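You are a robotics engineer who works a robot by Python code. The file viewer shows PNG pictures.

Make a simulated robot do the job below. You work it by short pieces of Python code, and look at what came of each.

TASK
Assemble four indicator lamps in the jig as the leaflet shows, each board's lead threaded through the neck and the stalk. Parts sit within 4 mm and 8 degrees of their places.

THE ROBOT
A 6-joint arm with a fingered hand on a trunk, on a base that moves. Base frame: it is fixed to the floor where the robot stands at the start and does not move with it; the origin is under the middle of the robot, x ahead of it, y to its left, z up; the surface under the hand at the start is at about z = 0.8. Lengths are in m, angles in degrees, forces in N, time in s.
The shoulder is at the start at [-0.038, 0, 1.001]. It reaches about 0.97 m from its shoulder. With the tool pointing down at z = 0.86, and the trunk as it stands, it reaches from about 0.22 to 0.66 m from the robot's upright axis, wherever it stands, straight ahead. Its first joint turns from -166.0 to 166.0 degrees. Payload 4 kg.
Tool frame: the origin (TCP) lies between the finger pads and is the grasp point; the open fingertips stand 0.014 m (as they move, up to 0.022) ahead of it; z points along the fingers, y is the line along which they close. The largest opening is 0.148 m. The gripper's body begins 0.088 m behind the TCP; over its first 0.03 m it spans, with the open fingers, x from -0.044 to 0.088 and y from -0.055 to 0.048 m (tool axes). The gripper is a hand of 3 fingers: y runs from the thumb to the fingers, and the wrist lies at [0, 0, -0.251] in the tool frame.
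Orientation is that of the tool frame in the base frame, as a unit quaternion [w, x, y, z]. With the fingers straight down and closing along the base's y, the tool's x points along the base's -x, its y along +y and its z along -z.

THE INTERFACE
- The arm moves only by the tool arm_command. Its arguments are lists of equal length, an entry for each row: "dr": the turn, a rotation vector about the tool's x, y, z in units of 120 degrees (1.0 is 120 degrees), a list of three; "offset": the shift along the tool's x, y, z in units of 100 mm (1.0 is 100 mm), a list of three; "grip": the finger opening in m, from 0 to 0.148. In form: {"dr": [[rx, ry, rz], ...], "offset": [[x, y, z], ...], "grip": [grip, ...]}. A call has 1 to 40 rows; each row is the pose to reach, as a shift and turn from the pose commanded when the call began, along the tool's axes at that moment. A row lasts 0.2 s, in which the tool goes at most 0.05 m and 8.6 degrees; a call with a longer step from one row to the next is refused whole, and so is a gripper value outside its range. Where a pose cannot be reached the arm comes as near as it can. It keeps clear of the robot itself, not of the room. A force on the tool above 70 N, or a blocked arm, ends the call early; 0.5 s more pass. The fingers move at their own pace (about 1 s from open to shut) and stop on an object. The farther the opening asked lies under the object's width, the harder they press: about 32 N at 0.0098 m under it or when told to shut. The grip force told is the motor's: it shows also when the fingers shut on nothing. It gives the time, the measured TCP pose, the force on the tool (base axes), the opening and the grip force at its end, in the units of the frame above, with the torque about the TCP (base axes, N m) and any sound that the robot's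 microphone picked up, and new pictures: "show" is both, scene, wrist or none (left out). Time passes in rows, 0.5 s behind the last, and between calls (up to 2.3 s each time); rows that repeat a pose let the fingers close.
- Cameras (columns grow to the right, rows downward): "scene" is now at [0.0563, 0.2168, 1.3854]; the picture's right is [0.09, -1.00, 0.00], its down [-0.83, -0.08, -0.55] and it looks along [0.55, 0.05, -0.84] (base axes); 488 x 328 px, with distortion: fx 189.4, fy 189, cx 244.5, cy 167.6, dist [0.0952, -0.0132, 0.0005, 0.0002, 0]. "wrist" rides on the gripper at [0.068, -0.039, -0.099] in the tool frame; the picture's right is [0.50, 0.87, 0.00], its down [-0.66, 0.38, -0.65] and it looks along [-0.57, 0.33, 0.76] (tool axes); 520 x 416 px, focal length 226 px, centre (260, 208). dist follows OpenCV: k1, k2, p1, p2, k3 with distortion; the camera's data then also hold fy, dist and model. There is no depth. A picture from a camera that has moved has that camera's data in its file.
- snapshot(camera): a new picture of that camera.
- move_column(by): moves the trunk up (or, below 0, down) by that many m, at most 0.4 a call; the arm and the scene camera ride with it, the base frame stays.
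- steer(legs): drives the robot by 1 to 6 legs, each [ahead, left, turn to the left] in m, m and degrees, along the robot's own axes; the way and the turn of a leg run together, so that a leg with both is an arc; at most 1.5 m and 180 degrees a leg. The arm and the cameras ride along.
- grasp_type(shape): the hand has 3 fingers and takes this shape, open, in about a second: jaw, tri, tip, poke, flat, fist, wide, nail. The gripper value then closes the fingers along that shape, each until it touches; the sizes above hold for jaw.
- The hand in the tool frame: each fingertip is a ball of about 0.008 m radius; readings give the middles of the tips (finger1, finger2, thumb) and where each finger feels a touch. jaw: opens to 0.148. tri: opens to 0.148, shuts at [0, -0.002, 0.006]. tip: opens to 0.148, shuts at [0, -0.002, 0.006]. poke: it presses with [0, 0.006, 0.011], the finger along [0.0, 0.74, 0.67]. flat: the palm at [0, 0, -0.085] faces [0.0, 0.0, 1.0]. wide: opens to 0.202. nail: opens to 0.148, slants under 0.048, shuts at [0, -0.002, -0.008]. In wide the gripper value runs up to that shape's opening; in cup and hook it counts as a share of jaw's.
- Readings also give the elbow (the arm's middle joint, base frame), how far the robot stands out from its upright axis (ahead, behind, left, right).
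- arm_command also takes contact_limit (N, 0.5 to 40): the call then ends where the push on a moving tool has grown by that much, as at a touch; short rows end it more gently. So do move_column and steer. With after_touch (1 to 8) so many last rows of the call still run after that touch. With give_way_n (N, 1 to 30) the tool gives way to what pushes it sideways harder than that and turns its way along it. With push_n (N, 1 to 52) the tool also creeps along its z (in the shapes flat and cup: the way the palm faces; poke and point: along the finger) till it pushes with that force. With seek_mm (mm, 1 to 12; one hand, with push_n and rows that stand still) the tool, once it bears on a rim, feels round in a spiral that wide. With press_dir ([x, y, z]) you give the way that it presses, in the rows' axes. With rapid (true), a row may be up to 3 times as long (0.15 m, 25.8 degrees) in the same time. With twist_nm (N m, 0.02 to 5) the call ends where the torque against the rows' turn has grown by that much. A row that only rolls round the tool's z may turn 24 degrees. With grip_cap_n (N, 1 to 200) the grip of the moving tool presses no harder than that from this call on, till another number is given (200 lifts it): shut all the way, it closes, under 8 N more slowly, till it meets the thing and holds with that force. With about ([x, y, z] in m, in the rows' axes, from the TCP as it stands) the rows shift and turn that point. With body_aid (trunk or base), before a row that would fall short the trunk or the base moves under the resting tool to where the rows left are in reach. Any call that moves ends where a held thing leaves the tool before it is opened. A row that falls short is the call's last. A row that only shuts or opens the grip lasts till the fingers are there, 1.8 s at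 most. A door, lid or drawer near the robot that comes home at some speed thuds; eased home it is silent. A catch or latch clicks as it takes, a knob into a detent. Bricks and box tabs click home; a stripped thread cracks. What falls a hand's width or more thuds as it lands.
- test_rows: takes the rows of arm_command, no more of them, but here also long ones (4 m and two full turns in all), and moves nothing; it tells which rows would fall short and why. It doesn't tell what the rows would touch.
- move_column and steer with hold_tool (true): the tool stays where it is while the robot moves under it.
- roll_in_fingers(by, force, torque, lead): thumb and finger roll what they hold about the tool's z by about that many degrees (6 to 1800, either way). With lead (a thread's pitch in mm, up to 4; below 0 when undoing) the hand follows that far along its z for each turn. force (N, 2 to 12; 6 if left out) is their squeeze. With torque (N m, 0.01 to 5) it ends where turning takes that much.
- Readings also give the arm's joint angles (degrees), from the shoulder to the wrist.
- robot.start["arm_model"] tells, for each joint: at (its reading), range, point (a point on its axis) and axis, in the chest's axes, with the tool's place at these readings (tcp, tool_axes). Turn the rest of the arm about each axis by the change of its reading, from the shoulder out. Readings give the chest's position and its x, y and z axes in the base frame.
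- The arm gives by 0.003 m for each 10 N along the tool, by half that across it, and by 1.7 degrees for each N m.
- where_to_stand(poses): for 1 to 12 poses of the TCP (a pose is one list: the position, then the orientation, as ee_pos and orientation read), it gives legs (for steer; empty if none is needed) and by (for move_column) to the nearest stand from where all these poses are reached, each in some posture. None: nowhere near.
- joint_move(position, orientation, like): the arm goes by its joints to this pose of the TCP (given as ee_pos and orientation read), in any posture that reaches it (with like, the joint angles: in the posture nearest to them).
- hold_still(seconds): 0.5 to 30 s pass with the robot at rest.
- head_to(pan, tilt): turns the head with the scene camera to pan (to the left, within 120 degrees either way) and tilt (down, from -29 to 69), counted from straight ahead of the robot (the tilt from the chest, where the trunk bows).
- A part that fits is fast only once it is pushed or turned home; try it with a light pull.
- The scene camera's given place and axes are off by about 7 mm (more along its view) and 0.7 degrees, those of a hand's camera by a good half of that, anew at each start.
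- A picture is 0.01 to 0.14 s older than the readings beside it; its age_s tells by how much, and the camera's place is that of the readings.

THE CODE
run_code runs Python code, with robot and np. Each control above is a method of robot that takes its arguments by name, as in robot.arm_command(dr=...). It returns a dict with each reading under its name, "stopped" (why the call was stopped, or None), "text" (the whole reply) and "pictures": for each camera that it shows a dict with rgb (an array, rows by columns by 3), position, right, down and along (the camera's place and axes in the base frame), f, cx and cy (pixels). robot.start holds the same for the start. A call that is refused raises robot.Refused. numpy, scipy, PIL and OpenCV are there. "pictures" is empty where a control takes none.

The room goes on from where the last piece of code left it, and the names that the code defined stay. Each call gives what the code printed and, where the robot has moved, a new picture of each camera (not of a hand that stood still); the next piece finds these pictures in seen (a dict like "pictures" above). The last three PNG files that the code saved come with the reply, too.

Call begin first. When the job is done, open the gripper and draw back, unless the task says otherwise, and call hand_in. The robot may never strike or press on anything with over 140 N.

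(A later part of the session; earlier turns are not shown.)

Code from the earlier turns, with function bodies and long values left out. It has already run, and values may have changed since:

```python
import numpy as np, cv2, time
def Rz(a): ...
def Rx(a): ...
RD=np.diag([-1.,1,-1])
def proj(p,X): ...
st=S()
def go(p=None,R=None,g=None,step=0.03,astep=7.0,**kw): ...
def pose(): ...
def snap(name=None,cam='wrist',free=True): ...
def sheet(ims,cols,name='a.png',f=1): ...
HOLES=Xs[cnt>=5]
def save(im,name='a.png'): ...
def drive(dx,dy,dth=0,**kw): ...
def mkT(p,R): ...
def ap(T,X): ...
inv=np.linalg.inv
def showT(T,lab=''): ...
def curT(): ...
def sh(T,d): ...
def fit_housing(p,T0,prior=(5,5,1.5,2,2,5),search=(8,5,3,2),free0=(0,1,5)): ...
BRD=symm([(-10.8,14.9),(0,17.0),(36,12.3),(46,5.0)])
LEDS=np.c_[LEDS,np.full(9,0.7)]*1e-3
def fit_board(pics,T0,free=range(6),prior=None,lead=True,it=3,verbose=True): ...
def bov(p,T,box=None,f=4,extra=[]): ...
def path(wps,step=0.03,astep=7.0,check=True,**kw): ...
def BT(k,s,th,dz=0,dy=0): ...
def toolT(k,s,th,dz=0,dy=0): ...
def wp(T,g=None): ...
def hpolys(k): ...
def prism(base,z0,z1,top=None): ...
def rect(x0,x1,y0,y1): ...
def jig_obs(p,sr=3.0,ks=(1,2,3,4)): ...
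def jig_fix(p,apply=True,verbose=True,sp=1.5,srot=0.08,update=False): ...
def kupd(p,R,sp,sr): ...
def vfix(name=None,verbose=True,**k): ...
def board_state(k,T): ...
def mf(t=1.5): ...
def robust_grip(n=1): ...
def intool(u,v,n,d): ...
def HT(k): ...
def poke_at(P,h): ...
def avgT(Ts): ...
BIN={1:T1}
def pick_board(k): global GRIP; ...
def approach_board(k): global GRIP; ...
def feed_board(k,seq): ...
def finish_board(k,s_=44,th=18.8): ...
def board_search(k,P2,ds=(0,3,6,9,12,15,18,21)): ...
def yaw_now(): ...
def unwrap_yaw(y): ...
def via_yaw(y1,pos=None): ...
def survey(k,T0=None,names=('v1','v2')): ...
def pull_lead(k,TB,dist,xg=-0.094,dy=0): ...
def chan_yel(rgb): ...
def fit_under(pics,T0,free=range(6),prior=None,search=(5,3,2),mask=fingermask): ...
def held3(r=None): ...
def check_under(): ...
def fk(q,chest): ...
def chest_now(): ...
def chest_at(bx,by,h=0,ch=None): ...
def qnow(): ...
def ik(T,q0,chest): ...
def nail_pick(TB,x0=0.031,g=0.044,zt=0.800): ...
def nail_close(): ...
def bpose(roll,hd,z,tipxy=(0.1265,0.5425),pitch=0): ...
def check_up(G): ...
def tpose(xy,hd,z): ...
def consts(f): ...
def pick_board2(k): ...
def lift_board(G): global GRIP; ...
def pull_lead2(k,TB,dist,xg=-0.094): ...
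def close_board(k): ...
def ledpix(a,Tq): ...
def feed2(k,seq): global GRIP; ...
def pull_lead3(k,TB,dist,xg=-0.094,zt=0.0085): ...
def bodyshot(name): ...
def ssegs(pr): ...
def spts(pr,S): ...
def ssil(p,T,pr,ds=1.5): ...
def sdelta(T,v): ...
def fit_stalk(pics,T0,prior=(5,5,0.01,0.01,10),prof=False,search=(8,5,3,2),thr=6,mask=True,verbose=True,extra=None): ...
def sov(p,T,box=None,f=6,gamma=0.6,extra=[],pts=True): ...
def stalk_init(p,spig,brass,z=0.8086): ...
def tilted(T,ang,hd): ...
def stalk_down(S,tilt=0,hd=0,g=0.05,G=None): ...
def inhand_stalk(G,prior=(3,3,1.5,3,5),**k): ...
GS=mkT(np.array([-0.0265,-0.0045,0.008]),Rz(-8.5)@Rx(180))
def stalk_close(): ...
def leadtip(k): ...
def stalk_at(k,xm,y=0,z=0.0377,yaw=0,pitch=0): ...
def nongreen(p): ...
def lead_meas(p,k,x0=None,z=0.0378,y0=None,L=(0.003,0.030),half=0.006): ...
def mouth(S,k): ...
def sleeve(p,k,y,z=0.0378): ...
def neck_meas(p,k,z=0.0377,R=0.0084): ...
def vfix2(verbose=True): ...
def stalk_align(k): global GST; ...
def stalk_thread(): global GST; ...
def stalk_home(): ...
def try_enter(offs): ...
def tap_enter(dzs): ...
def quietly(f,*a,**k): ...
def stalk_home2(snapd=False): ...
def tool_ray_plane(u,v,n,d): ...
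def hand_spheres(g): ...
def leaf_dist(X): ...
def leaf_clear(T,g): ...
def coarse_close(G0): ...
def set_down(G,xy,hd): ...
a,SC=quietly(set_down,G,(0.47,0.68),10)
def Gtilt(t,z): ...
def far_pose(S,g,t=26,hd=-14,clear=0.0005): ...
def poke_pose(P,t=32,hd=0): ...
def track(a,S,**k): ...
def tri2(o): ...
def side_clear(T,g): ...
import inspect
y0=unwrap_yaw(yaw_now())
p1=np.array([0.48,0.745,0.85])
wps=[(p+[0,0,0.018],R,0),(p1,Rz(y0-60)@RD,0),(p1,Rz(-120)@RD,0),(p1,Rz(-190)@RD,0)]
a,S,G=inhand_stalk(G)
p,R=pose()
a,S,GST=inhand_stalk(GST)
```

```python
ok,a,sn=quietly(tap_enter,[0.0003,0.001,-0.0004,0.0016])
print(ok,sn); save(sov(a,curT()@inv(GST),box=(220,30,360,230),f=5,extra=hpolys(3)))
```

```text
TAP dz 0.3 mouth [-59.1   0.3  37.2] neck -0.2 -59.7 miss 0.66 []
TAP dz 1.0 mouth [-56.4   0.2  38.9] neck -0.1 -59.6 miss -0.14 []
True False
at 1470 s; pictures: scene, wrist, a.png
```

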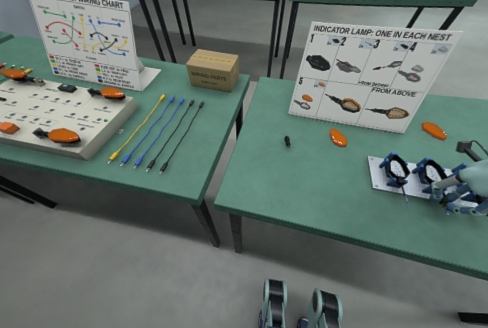

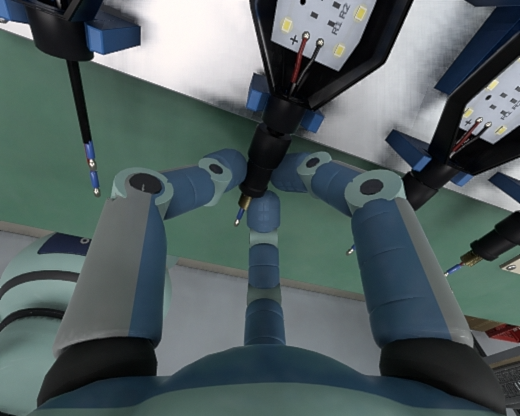

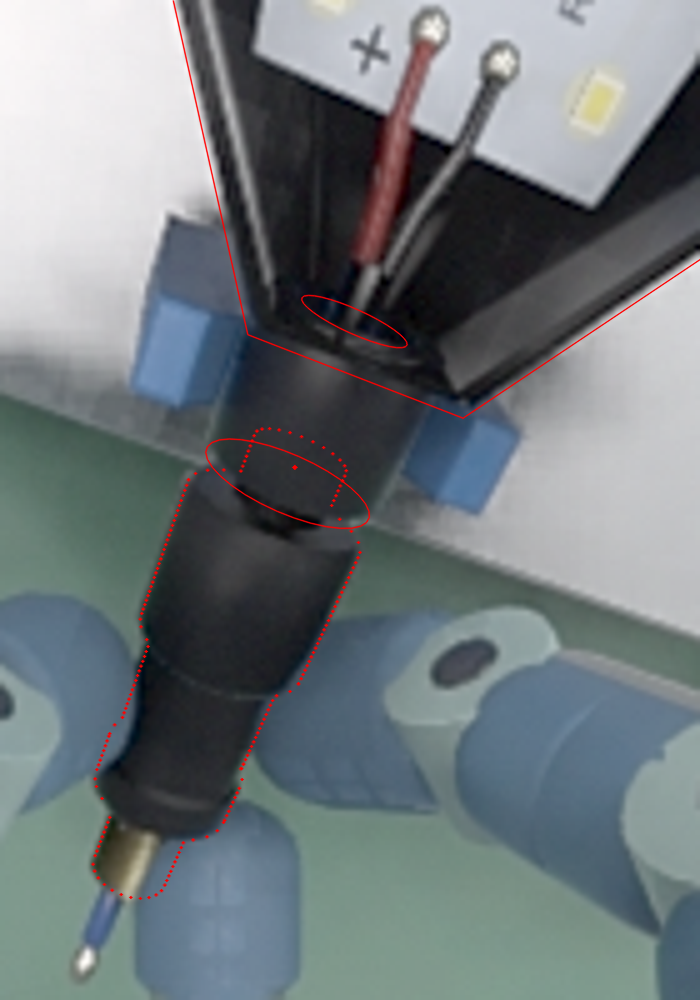

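```python
ims=quietly(stalk_home2,sn); sheet(ims,3)
```

```text
-0.0548 mouth [-55.    0.5  39.6] F [-0.2, -0.1, 0.0]
-0.0535 ['heard: snap']
-0.0535 mouth [-53.4  -0.7  38.9] F [-0.4, -0.1, -0.4]
   mean F (nest axes) [ 0.79 -0.2  -0.03] w 0.0164 touch [[0.0113, 0.0002, 0.0043], [-0.009, 0.0021, 0.0053], [0.001, -0.0139, 0.0055]]
pulled: mouth [-55.2  -0.1  38.8]
   mean F (nest axes) [-0.06  0.21 -0.15] w 0.0164 touch [[0.0106, 0.0011, 0.0049], [-0.0095, 0.0016, 0.0047], [0.0012, -0.014, 0.0058]]
jig_fix [-0.75  0.17  0.08  0.   -0.   -0.04] n 203 med 0.08 sd [0.08 0.1  0.21]
at 1479 s; pictures: scene, wrist, a.png
```

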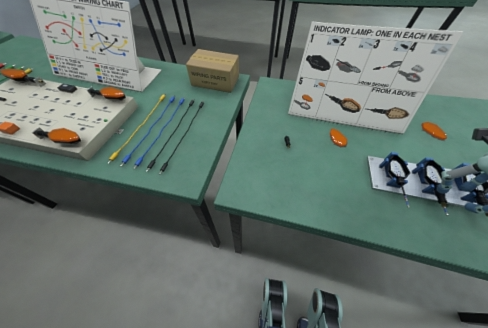

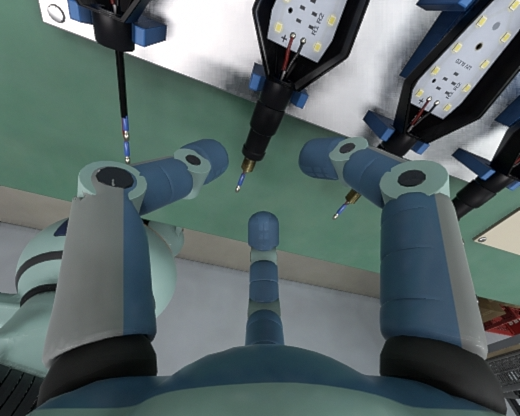

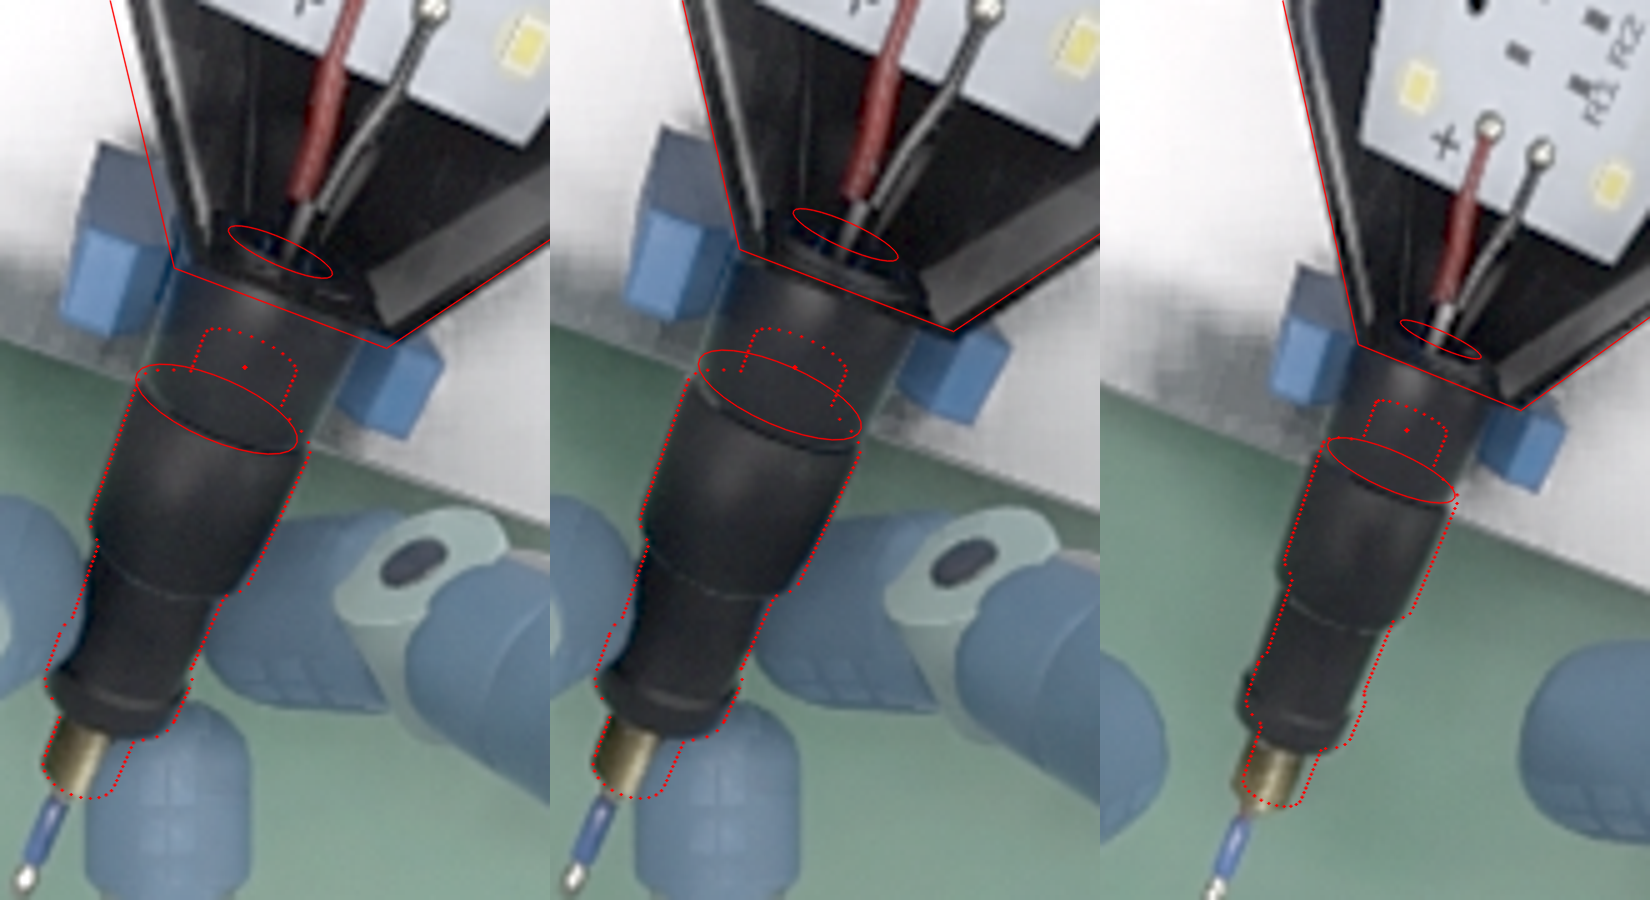

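```python
p,R=pose(); Tg=SC@GS
print(leaf_clear(sh(Tg,(0,0,0.06)),0.05),leaf_clear(Tg,0.05))
path([(np.r_[p[:2],0.905],R,0.05),(np.array([0.33,0.5,0.905]),R,0.05),wp(sh(Tg,(0,0,0.07)),0.05)],step=0.03,quiet=True)
a,S2=stalk_down(SC); save(sov(a,S2,box=(130,60,400,300),f=3))
```

```text
(np.float64(131.1), array([ 55.,  31., -32.,  14.])) (np.float64(102.4), array([ 55.,  31., -32.,  14.]))
stalk fit [-0.02  0.29 -0.   -0.   -0.02] n [130] med 0.13 sd [0.06 0.03 0.01 0.01 0.12] 
stalk pos [471.9 682.5 807.2] ypr [13.86 -0.   -0.  ]
t 1488.7 est [0.448  0.6714 0.8145] ee [0.448, 0.6714, 0.8145] F [0.3, 1.9, 0.0] w 0.0499 gf 0.1 stop: stopped in row 7: the force on the tool changed by as much as was asked; the commanded pose now lies on the row's line, as far along as the tool got
   > stopped in row 7: the force on the tool changed by as much as was asked; the commanded pose now lies on the row's line, as far along as the tool got
stalk fit [ 0.67 -0.87 -0.   -0.    0.09] n [123] med 0.25 sd [0.06 0.03 0.01 0.01 0.11] 
tool in stalk pos [-27.1  -3.5   7.2] ypr [ -8.44   0.08 179.98]
at 1489 s; pictures: scene, wrist, a.png
```

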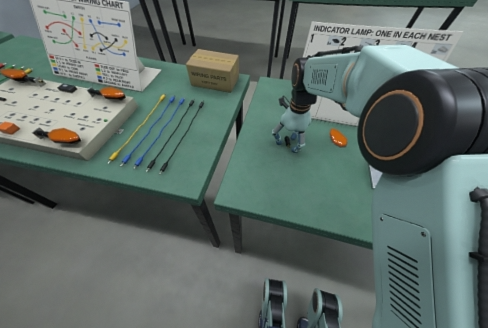

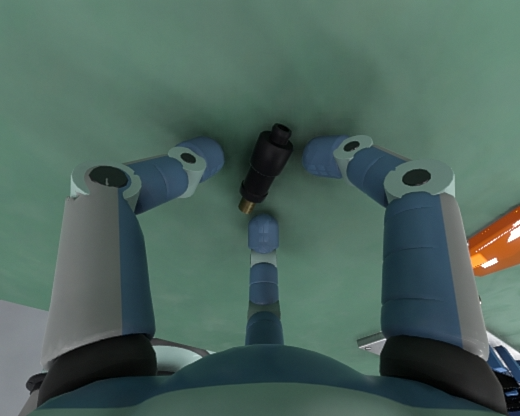

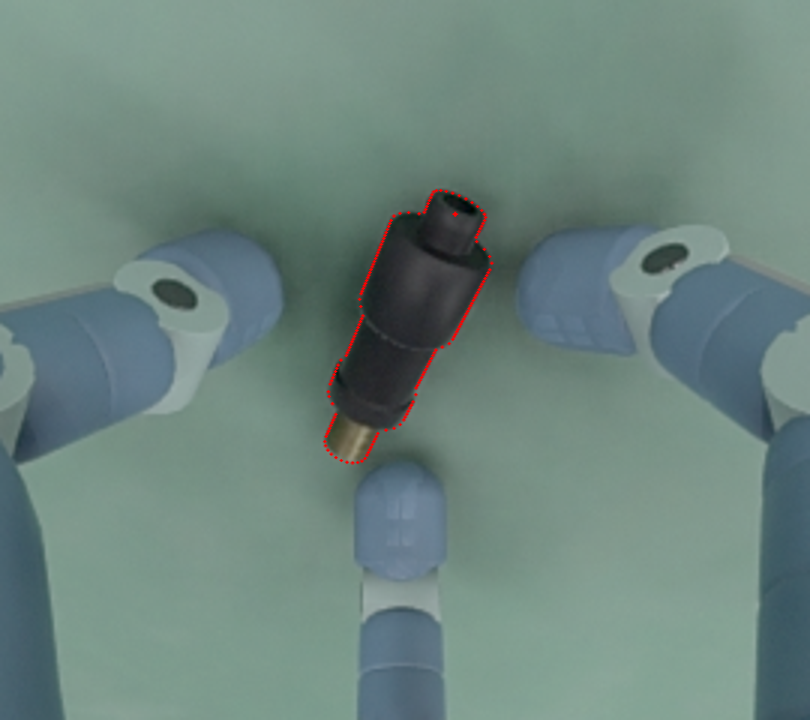

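```python
go(None,None,0.032,quiet=True); print(st.r.get('touch'),pose()[0])
a=snap(); S2=fit_stalk([a],S2,search=(4,2.5,2),prior=(3,3,2,0.3,5)); showT(inv(S2)@curT(),'tool in stalk')
r=go(g=0,grip_cap_n=10); print(r['fingertips'])
a,S,G=inhand_stalk(mkT(np.array([-0.028,-0.005,0.008]),Rz(-9.4)@Rx(180)))
if held3():
    p,R=pose(); go(p+[0,0,0.015],R,0,step=0.006,quiet=True); go(g=0,grip_cap_n=15,quiet=True); a,S,G=inhand_stalk(G)
    st.r=robot.hold_still(seconds=2); a,S,G=inhand_stalk(G); print(held3(),st.r.get('touch')); GST=G
save(sov(a,S,box=(130,60,400,300),f=3))
```

```text
None [0.4473 0.672  0.8144]
stalk fit [-0.55 -0.22 -1.32  0.14 -0.06] n [99] med 0.23 sd [0.13 0.07 0.3  0.32 0.14] 
tool in stalk pos [-26.5  -3.3   8.6] ypr [ -8.37  -0.06 180.  ]
t 1490.7 est [0.4473 0.672  0.8144] ee [0.448, 0.6714, 0.8149] F [0.3, -0.1, 1.4] w 0.0268 gf 7.4 stop: None
   > mean force: [-0.12, -0.04, 0.35]
   > touch: [[0.0127, 0.0026, 0.0034], [-0.0116, 0.0044, 0.0045], [0.0007, -0.0128, 0.0047]]
[[0.0139, 0.0092, 0.0026], [-0.0143, 0.0092, 0.0029], [0.0, -0.0189, 0.0047]]
stalk fit [-0.91 -1.62 -0.57 -0.01 -0.09] n [82] med 0.19 sd [0.17 0.08 0.36 0.58 0.16] 
   tool in stalk pos [-27.1  -3.4   8.6] ypr [ -9.31   0.01 180.  ]
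stalk fit [ 0.24  0.09 -0.73 -1.54 -0.13] n [77] med 0.13 sd [0.16 0.08 0.35 0.55 0.15] 
   tool in stalk pos [-27.1  -3.5   9.4] ypr [ -9.19   1.53 179.75]
stalk fit [ 0.19  0.19 -0.44 -0.62  0.66] n [76] med 0.13 sd [0.17 0.08 0.35 0.54 0.15] 
   tool in stalk pos [-27.2  -3.6   9.9] ypr [ -9.85   2.14 179.65]
True [[0.0131, 0.0021, 0.004], [-0.0105, 0.0037, 0.0051], [0.0006, -0.0135, 0.005]]
at 1494 s; pictures: scene, wrist, a.png
```

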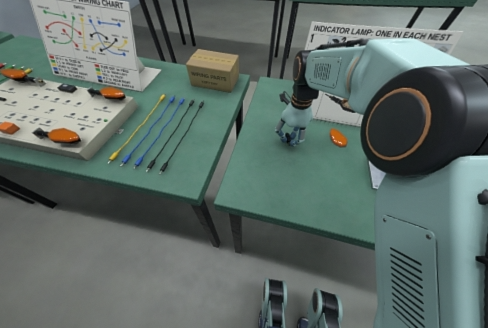

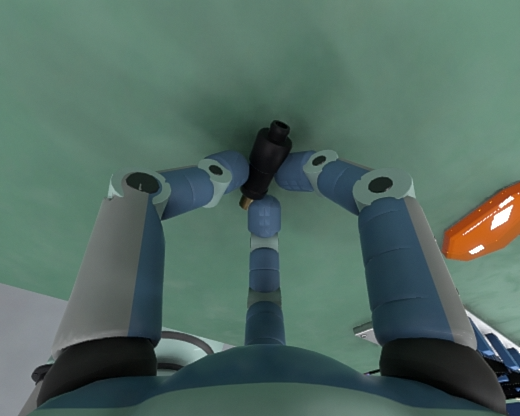

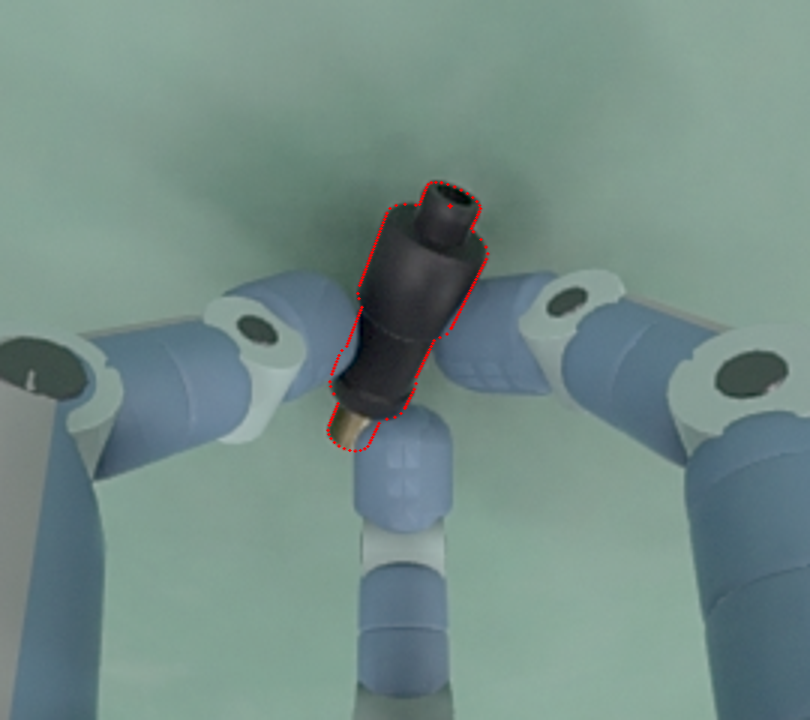

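```python
p,R=pose(); R1=Rz(-190)@RD
path([(np.r_[p[:2],0.85],R,0),(np.array([0.28,0.58,0.865]),R1,0),(np.array([0.25,0.48,0.885]),R1,0)],step=0.018,quiet=True)
a,S,GST=inhand_stalk(GST); assert held3()
st.r=robot.hold_still(seconds=2); a,S,GST=inhand_stalk(GST); assert held3()
save(stalk_align(4))
```

```text
stalk fit [ 0.25 -0.17  0.3  -2.59  0.31] n [72] med 0.12 sd [0.18 0.08 0.35 0.53 0.15] 
   tool in stalk pos [-27.   -3.4   9.9] ypr [-10.18   4.69 179.2 ]
stalk fit [ 0.07  0.03  0.1  -0.12  0.02] n [72] med 0.11 sd [0.19 0.08 0.34 0.52 0.15] 
   tool in stalk pos [-27.1  -3.4   9.8] ypr [-10.21   4.81 179.18]
jig_fix [ 0.6  -0.51  1.14 -0.   -0.   -0.  ] n 206 med 0.15 sd [0.07 0.14 0.31]
stalk fit [ 0.09  0.51 -0.3  -2.78 -0.02] n [67] med 0.11 sd [0.2  0.08 0.36 0.5  0.15] 
   tool in stalk pos [-26.7  -4.   10.3] ypr [-10.24   7.55 178.68]
stalk fit [-0.05 -0.01 -0.09  0.1  -0.01] n [68] med 0.12 sd [0.22 0.08 0.35 0.49 0.15] 
   tool in stalk pos [-26.6  -4.   10.4] ypr [-10.23   7.44 178.7 ]
tip [-134.4   -3.9   37. ] yaw 2.6 expected [-134.9   -4.4   36.9]
   tool in stalk pos [-26.6  -4.   10.3] ypr [-10.24   7.49 178.69]
lateral miss 0.49 mouth [-137.1   -3.6   36.8]
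{'k': 4, 'tip': array([-0.1344, -0.0039,  0.037 ]), 'y': np.float64(-0.003377147184118201), 'z': np.float64(0.0368031609540924), 'yl': np.float64(1.905967119504171), 'sl': array([-128.3, -116.5, -108.4,  -99.8])}
at 1511 s; pictures: scene, wrist, a.png
```

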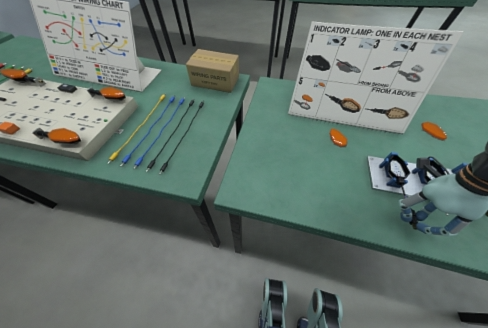

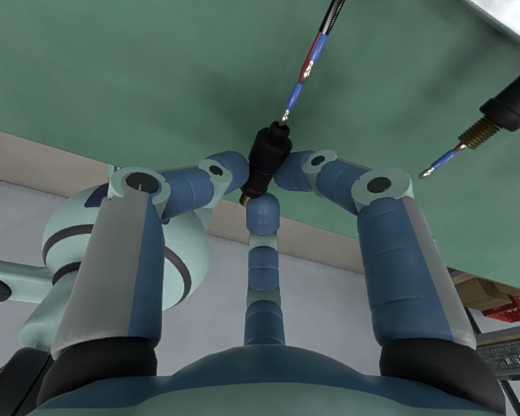

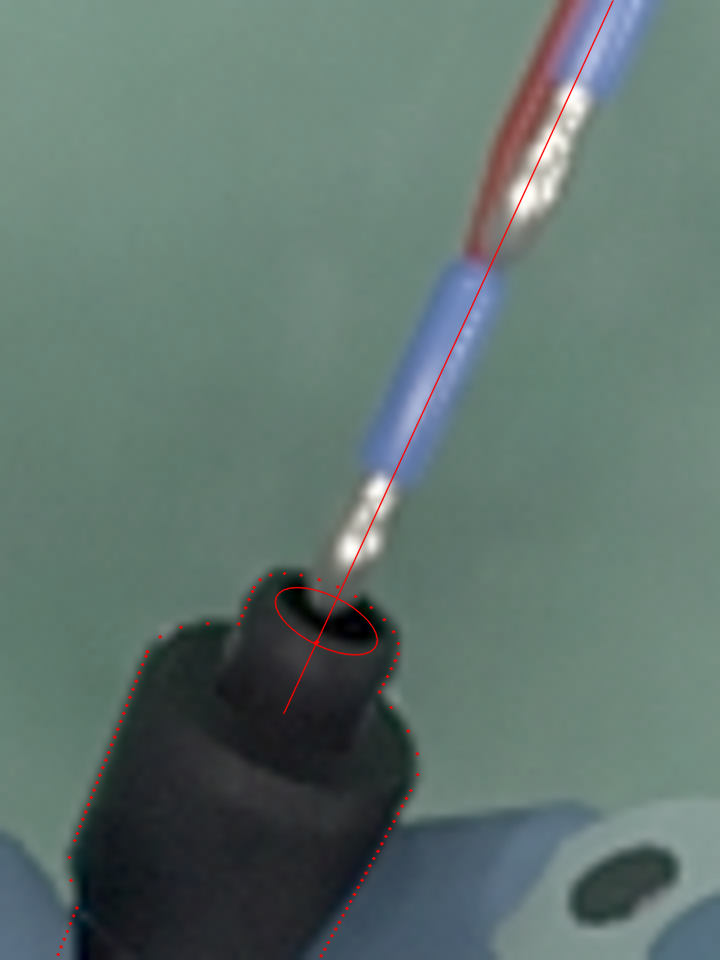

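```python
save(stalk_thread()); showT(GST)
```

```text
sleeve [-128.2 -116.2 -108.3  -99.1] before [-128.3 -116.5 -108.4  -99.8]
jig_fix [ 0.12 -0.62  0.8   0.   -0.    0.  ] n 158 med 0.11 sd [0.07 0.14 0.28]
neck [ -0.6 -60.4  40. ] mouth [-84.2  -2.2  37.6]
jig_fix [ 0.26  0.44 -0.01  0.   -0.   -0.  ] n 106 med 0.11 sd [0.14 0.16 0.25]
stalk fit [-0.29 -0.11  0.   -0.22  0.22] n [57] med 0.11 sd [0.14 0.05 0.1  0.37 0.14] 
neck [ -0.4 -60.4  37.7] mouth [-64.5  -0.3  37.8]
 pos [-26.3  -3.8  10.4] ypr [-10.46   7.71 178.65]
at 1520 s; pictures: scene, wrist, a.png
```

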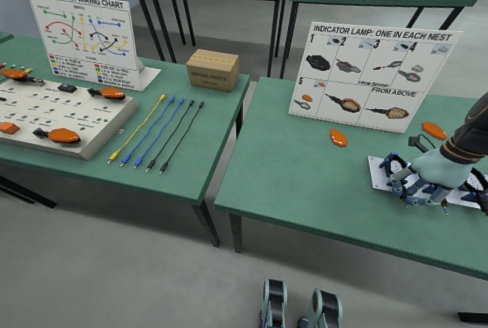

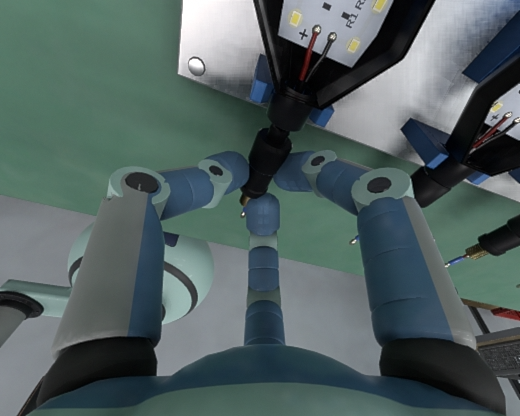

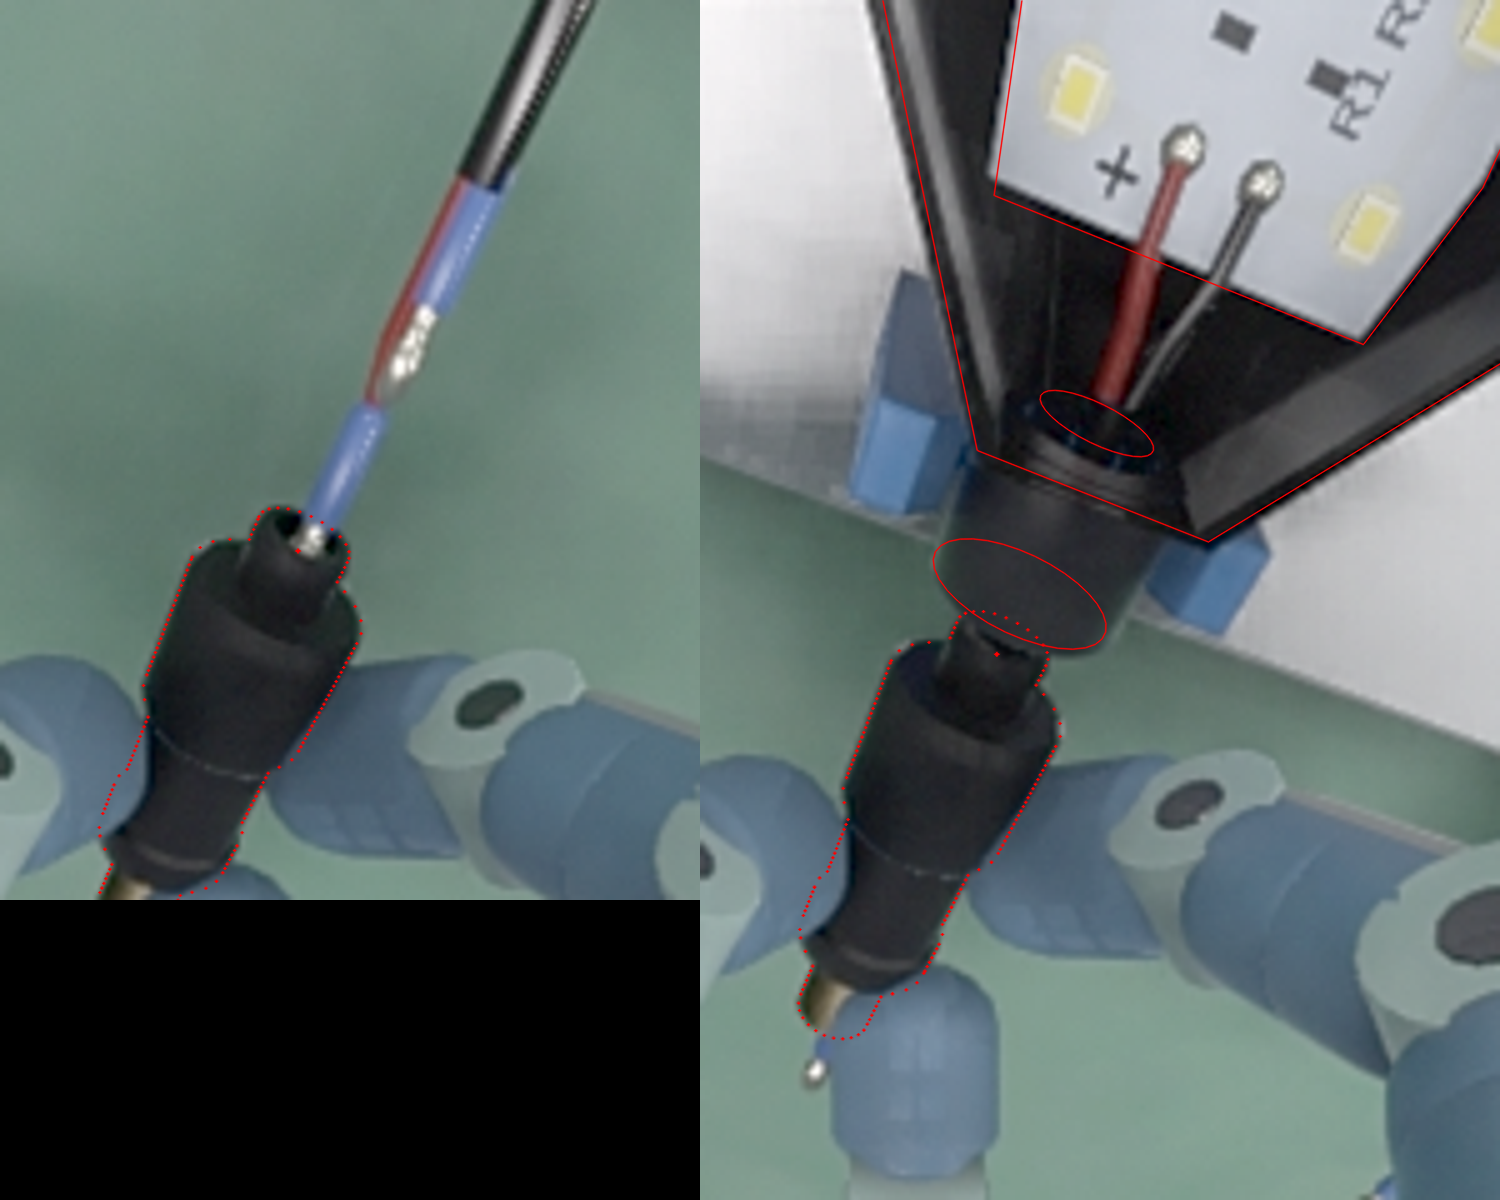

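```python
ok,a,sn=quietly(tap_enter,[0.0009,0.0002,0.0016,-0.0005])
print(ok,sn); save(sov(a,curT()@inv(GST),box=(220,30,360,230),f=5,extra=hpolys(4)))
```

```text
TAP dz 0.9 mouth [-56.3  -0.3  38.4] neck -0.7 -62.6 miss 0.13 []
True False
at 1522 s; pictures: scene, wrist, a.png
```

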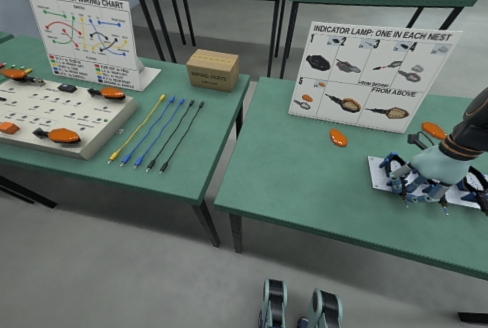

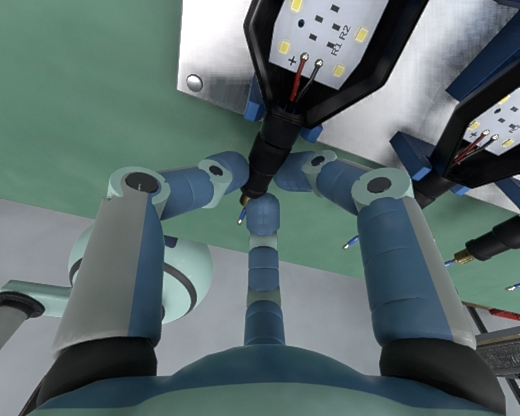

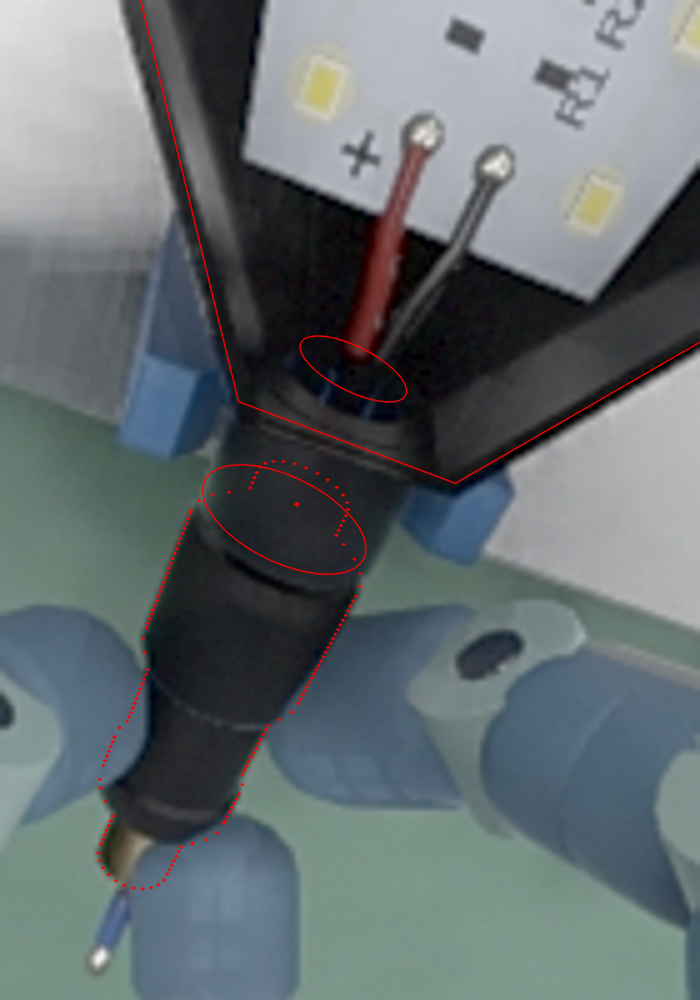

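```python
ims=quietly(stalk_home2,sn); sheet(ims,3)
```

```text
-0.0548 mouth [-55.2  -0.1  39.1] F [0.1, 0.5, -0.2]
-0.0535 mouth [-53.7  -0.3  38.2] F [-0.2, -0.2, -1.2]
-0.0522 mouth [-52.5  -0.   38.4] F [-1.8, -0.1, -0.1]
-0.051 ['heard: snap']
-0.051 mouth [-52.3  -0.4  38.6] F [-6.6, 1.2, 0.7]
   mean F (nest axes) [0.4  1.2  0.46] w 0.0233 touch [[0.0119, 0.0024, 0.0037], [-0.0113, 0.0022, 0.0099], [0.0012, -0.0132, 0.0049]]
pulled: mouth [-54.5  -0.7  38.7]
   mean F (nest axes) [-0.47  0.11  0.64] w 0.0233 touch [[0.0125, 0.0029, 0.0026], [-0.0116, 0.0028, 0.0089], [0.0, -0.0126, 0.0048]]
jig_fix [-0.16  0.19  0.2   0.01 -0.    0.  ] n 180 med 0.08 sd [0.14 0.19 0.31]
at 1532 s; pictures: scene, wrist, a.png
```

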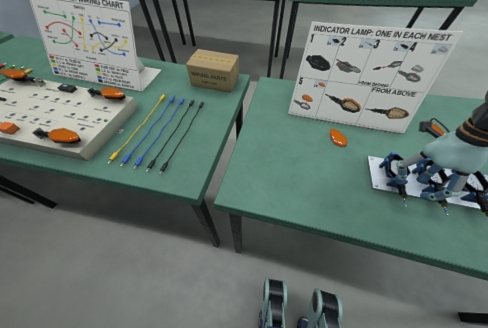

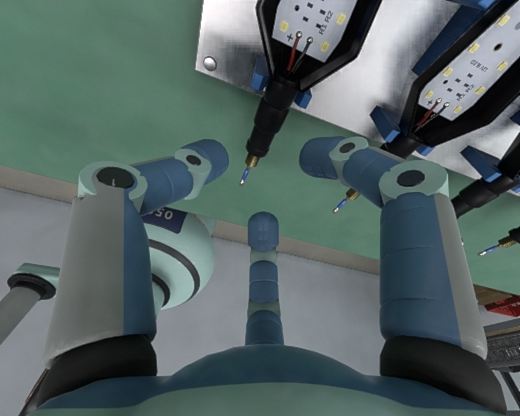

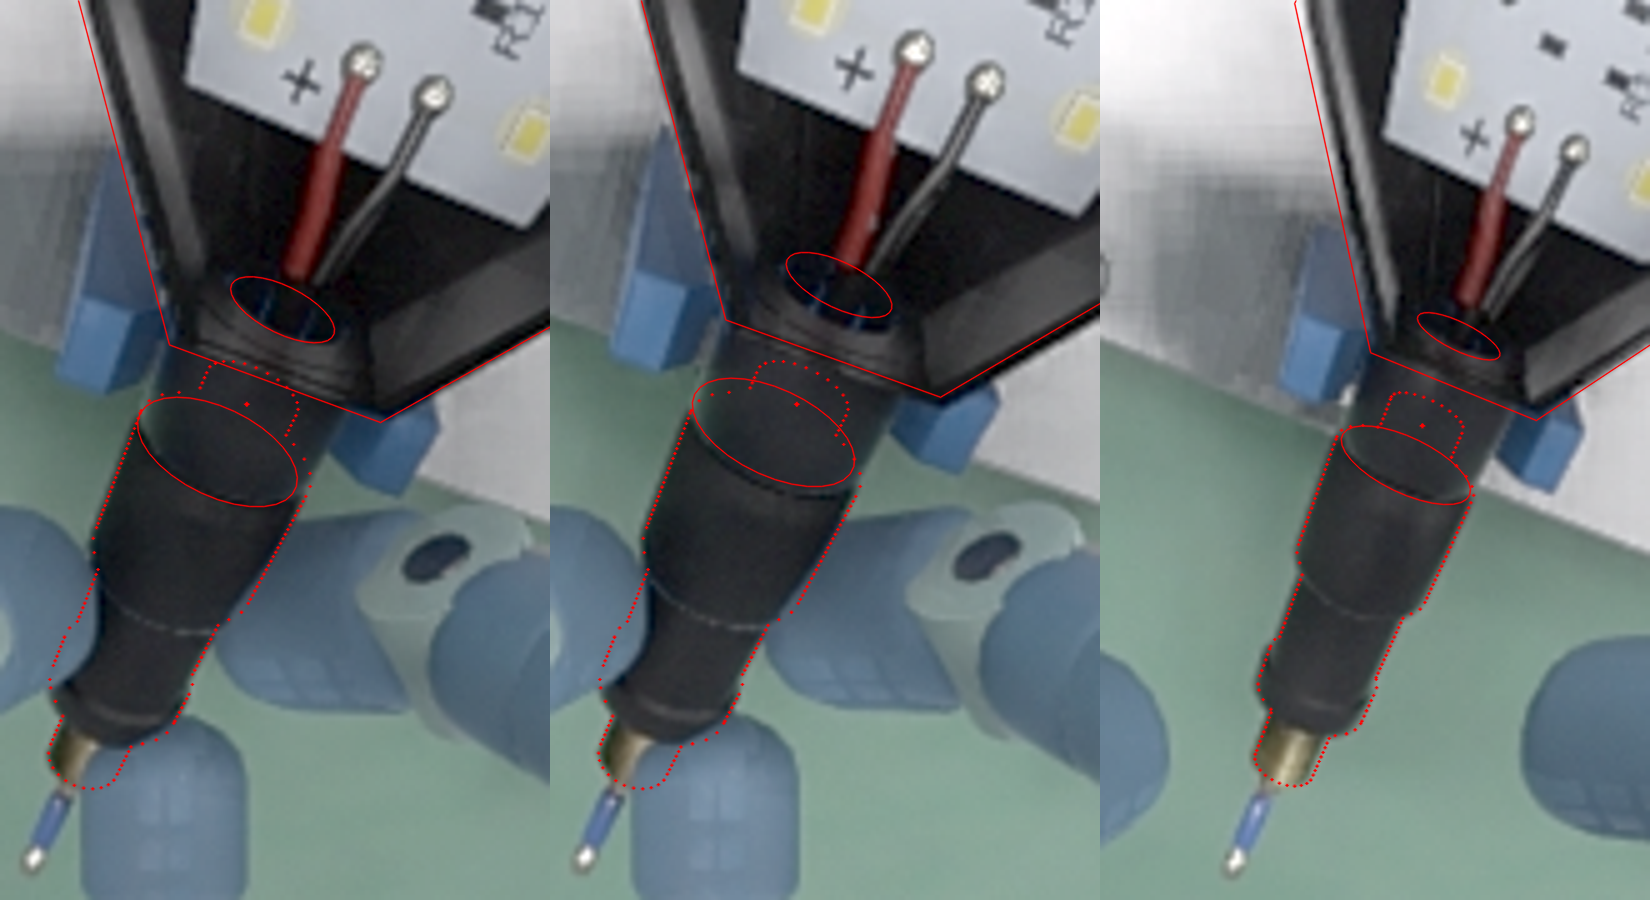

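```python
p,R=pose(); go(np.array([0.30,0.45,0.93]),Rz(-170)@RD,0.148,quiet=True)
drive(0.03,-0.40)
r=robot.head_to(pan=-25,tilt=55); st.r=r
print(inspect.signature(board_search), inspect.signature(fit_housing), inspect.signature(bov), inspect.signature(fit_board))
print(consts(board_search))
print(HOLES if 'HOLES' in globals() else None); print(BRD); print(LEDS)
```

```text
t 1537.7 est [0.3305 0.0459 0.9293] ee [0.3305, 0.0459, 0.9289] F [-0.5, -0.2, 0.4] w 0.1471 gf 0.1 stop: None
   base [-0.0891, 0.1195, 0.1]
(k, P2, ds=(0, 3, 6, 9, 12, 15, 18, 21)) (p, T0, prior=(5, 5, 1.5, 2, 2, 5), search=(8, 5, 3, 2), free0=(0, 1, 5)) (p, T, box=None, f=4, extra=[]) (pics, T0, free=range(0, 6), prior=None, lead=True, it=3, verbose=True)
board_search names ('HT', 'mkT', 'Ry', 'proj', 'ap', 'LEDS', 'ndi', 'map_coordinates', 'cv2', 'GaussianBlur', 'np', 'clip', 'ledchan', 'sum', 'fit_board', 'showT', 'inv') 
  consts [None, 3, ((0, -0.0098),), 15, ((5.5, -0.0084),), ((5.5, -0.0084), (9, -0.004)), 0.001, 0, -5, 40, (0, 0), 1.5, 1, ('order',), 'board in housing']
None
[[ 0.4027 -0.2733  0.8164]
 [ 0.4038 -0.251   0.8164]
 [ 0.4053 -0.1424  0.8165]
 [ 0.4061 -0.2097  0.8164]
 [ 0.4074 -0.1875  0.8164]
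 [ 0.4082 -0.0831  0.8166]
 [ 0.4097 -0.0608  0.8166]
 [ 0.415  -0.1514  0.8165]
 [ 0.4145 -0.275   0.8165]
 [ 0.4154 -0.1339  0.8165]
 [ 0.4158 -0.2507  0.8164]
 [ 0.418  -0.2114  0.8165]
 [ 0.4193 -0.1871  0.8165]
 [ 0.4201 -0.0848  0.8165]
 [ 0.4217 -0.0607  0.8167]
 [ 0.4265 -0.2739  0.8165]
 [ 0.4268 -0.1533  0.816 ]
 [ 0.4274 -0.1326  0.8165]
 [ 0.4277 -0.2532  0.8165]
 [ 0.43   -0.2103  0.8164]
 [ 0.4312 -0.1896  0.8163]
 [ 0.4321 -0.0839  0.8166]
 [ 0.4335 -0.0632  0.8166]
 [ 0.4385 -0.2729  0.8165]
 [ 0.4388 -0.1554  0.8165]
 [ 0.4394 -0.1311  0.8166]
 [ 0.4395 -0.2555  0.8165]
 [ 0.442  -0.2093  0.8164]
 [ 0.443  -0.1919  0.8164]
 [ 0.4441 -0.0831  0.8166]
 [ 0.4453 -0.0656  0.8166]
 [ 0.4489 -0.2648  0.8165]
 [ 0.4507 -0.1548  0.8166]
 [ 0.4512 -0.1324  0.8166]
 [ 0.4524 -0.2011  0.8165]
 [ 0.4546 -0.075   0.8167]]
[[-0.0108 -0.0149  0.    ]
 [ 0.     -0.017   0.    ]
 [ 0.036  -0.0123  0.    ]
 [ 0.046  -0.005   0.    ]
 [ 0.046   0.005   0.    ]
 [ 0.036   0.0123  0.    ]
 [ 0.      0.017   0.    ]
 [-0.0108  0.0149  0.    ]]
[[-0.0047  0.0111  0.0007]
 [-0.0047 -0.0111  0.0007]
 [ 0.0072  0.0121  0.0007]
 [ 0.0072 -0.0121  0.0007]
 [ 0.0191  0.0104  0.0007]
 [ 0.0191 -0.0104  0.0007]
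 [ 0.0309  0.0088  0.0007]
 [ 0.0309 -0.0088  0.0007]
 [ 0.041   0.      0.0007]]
at 1539 s; pictures: scene, wrist
```

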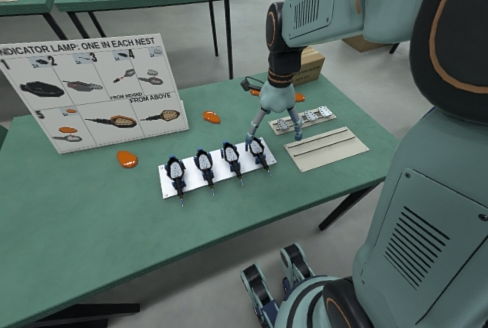

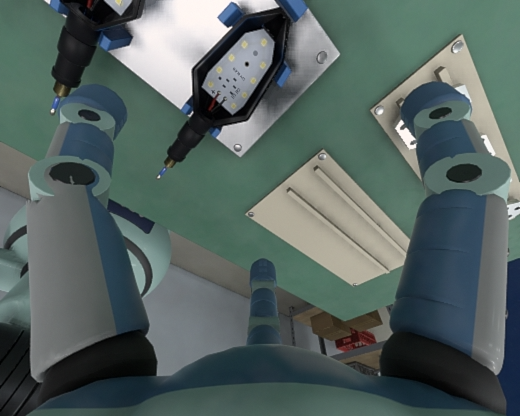

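```python
SURV={}
ims=[]
for k in (1,2):
    P2=quietly(survey,k); SURV[k]=P2
    TB=board_search(k,P2)
    print(type(TB)); 
    if isinstance(TB,tuple): TB=TB[0]
    BIN[k]=TB
    for a in P2:
        c=proj(a,ap(HT(k),[[0.018,0,-0.005]]))[0]; 
        box=(int(c[0]-85),max(0,int(c[1]-85)),int(c[0]+85),max(0,int(c[1]-85))+170)
        ims.append(bov(a,TB,box=box,f=4,extra=hpolys(k)))
sheet(ims,2)
```

```text
v1 dist 0.156
jig_fix [ 1.61 -0.26 -0.46  0.33 -0.07  0.01] n 194 med 0.17 sd [0.23 0.29 0.42]
v2 dist 0.156
jig_fix [ 0.93 -0.31 -0.93  0.09  0.01  0.03] n 367 med 0.24 sd [0.19 0.26 0.37]
board fit [-0.76 -0.94 -1.28  0.32  5.64 -0.76] leds [9, 9] lead [0, 0] rms 0.11
board in housing pos [ 2.3 -1.  -9.7] ypr [-0.76  0.15 -0.03]
<class 'numpy.ndarray'>
v2 dist 0.156
jig_fix [ 0.16 -0.97  0.    0.02  0.03 -0.05] n 237 med 0.14 sd [0.22 0.19 0.39]
v1 dist 0.156
jig_fix [ 0.4  -0.71 -0.02 -0.01 -0.01  0.  ] n 168 med 0.23 sd [0.15 0.18 0.35]
board fit [-0.73 -0.49 -1.56  0.79  5.11 -1.47] leds [9, 9] lead [0, 0] rms 0.15
board in housing pos [  2.3  -0.5 -10. ] ypr [-1.5  -0.35  0.44]
<class 'numpy.ndarray'>
at 1553 s; pictures: scene, wrist, a.png
```

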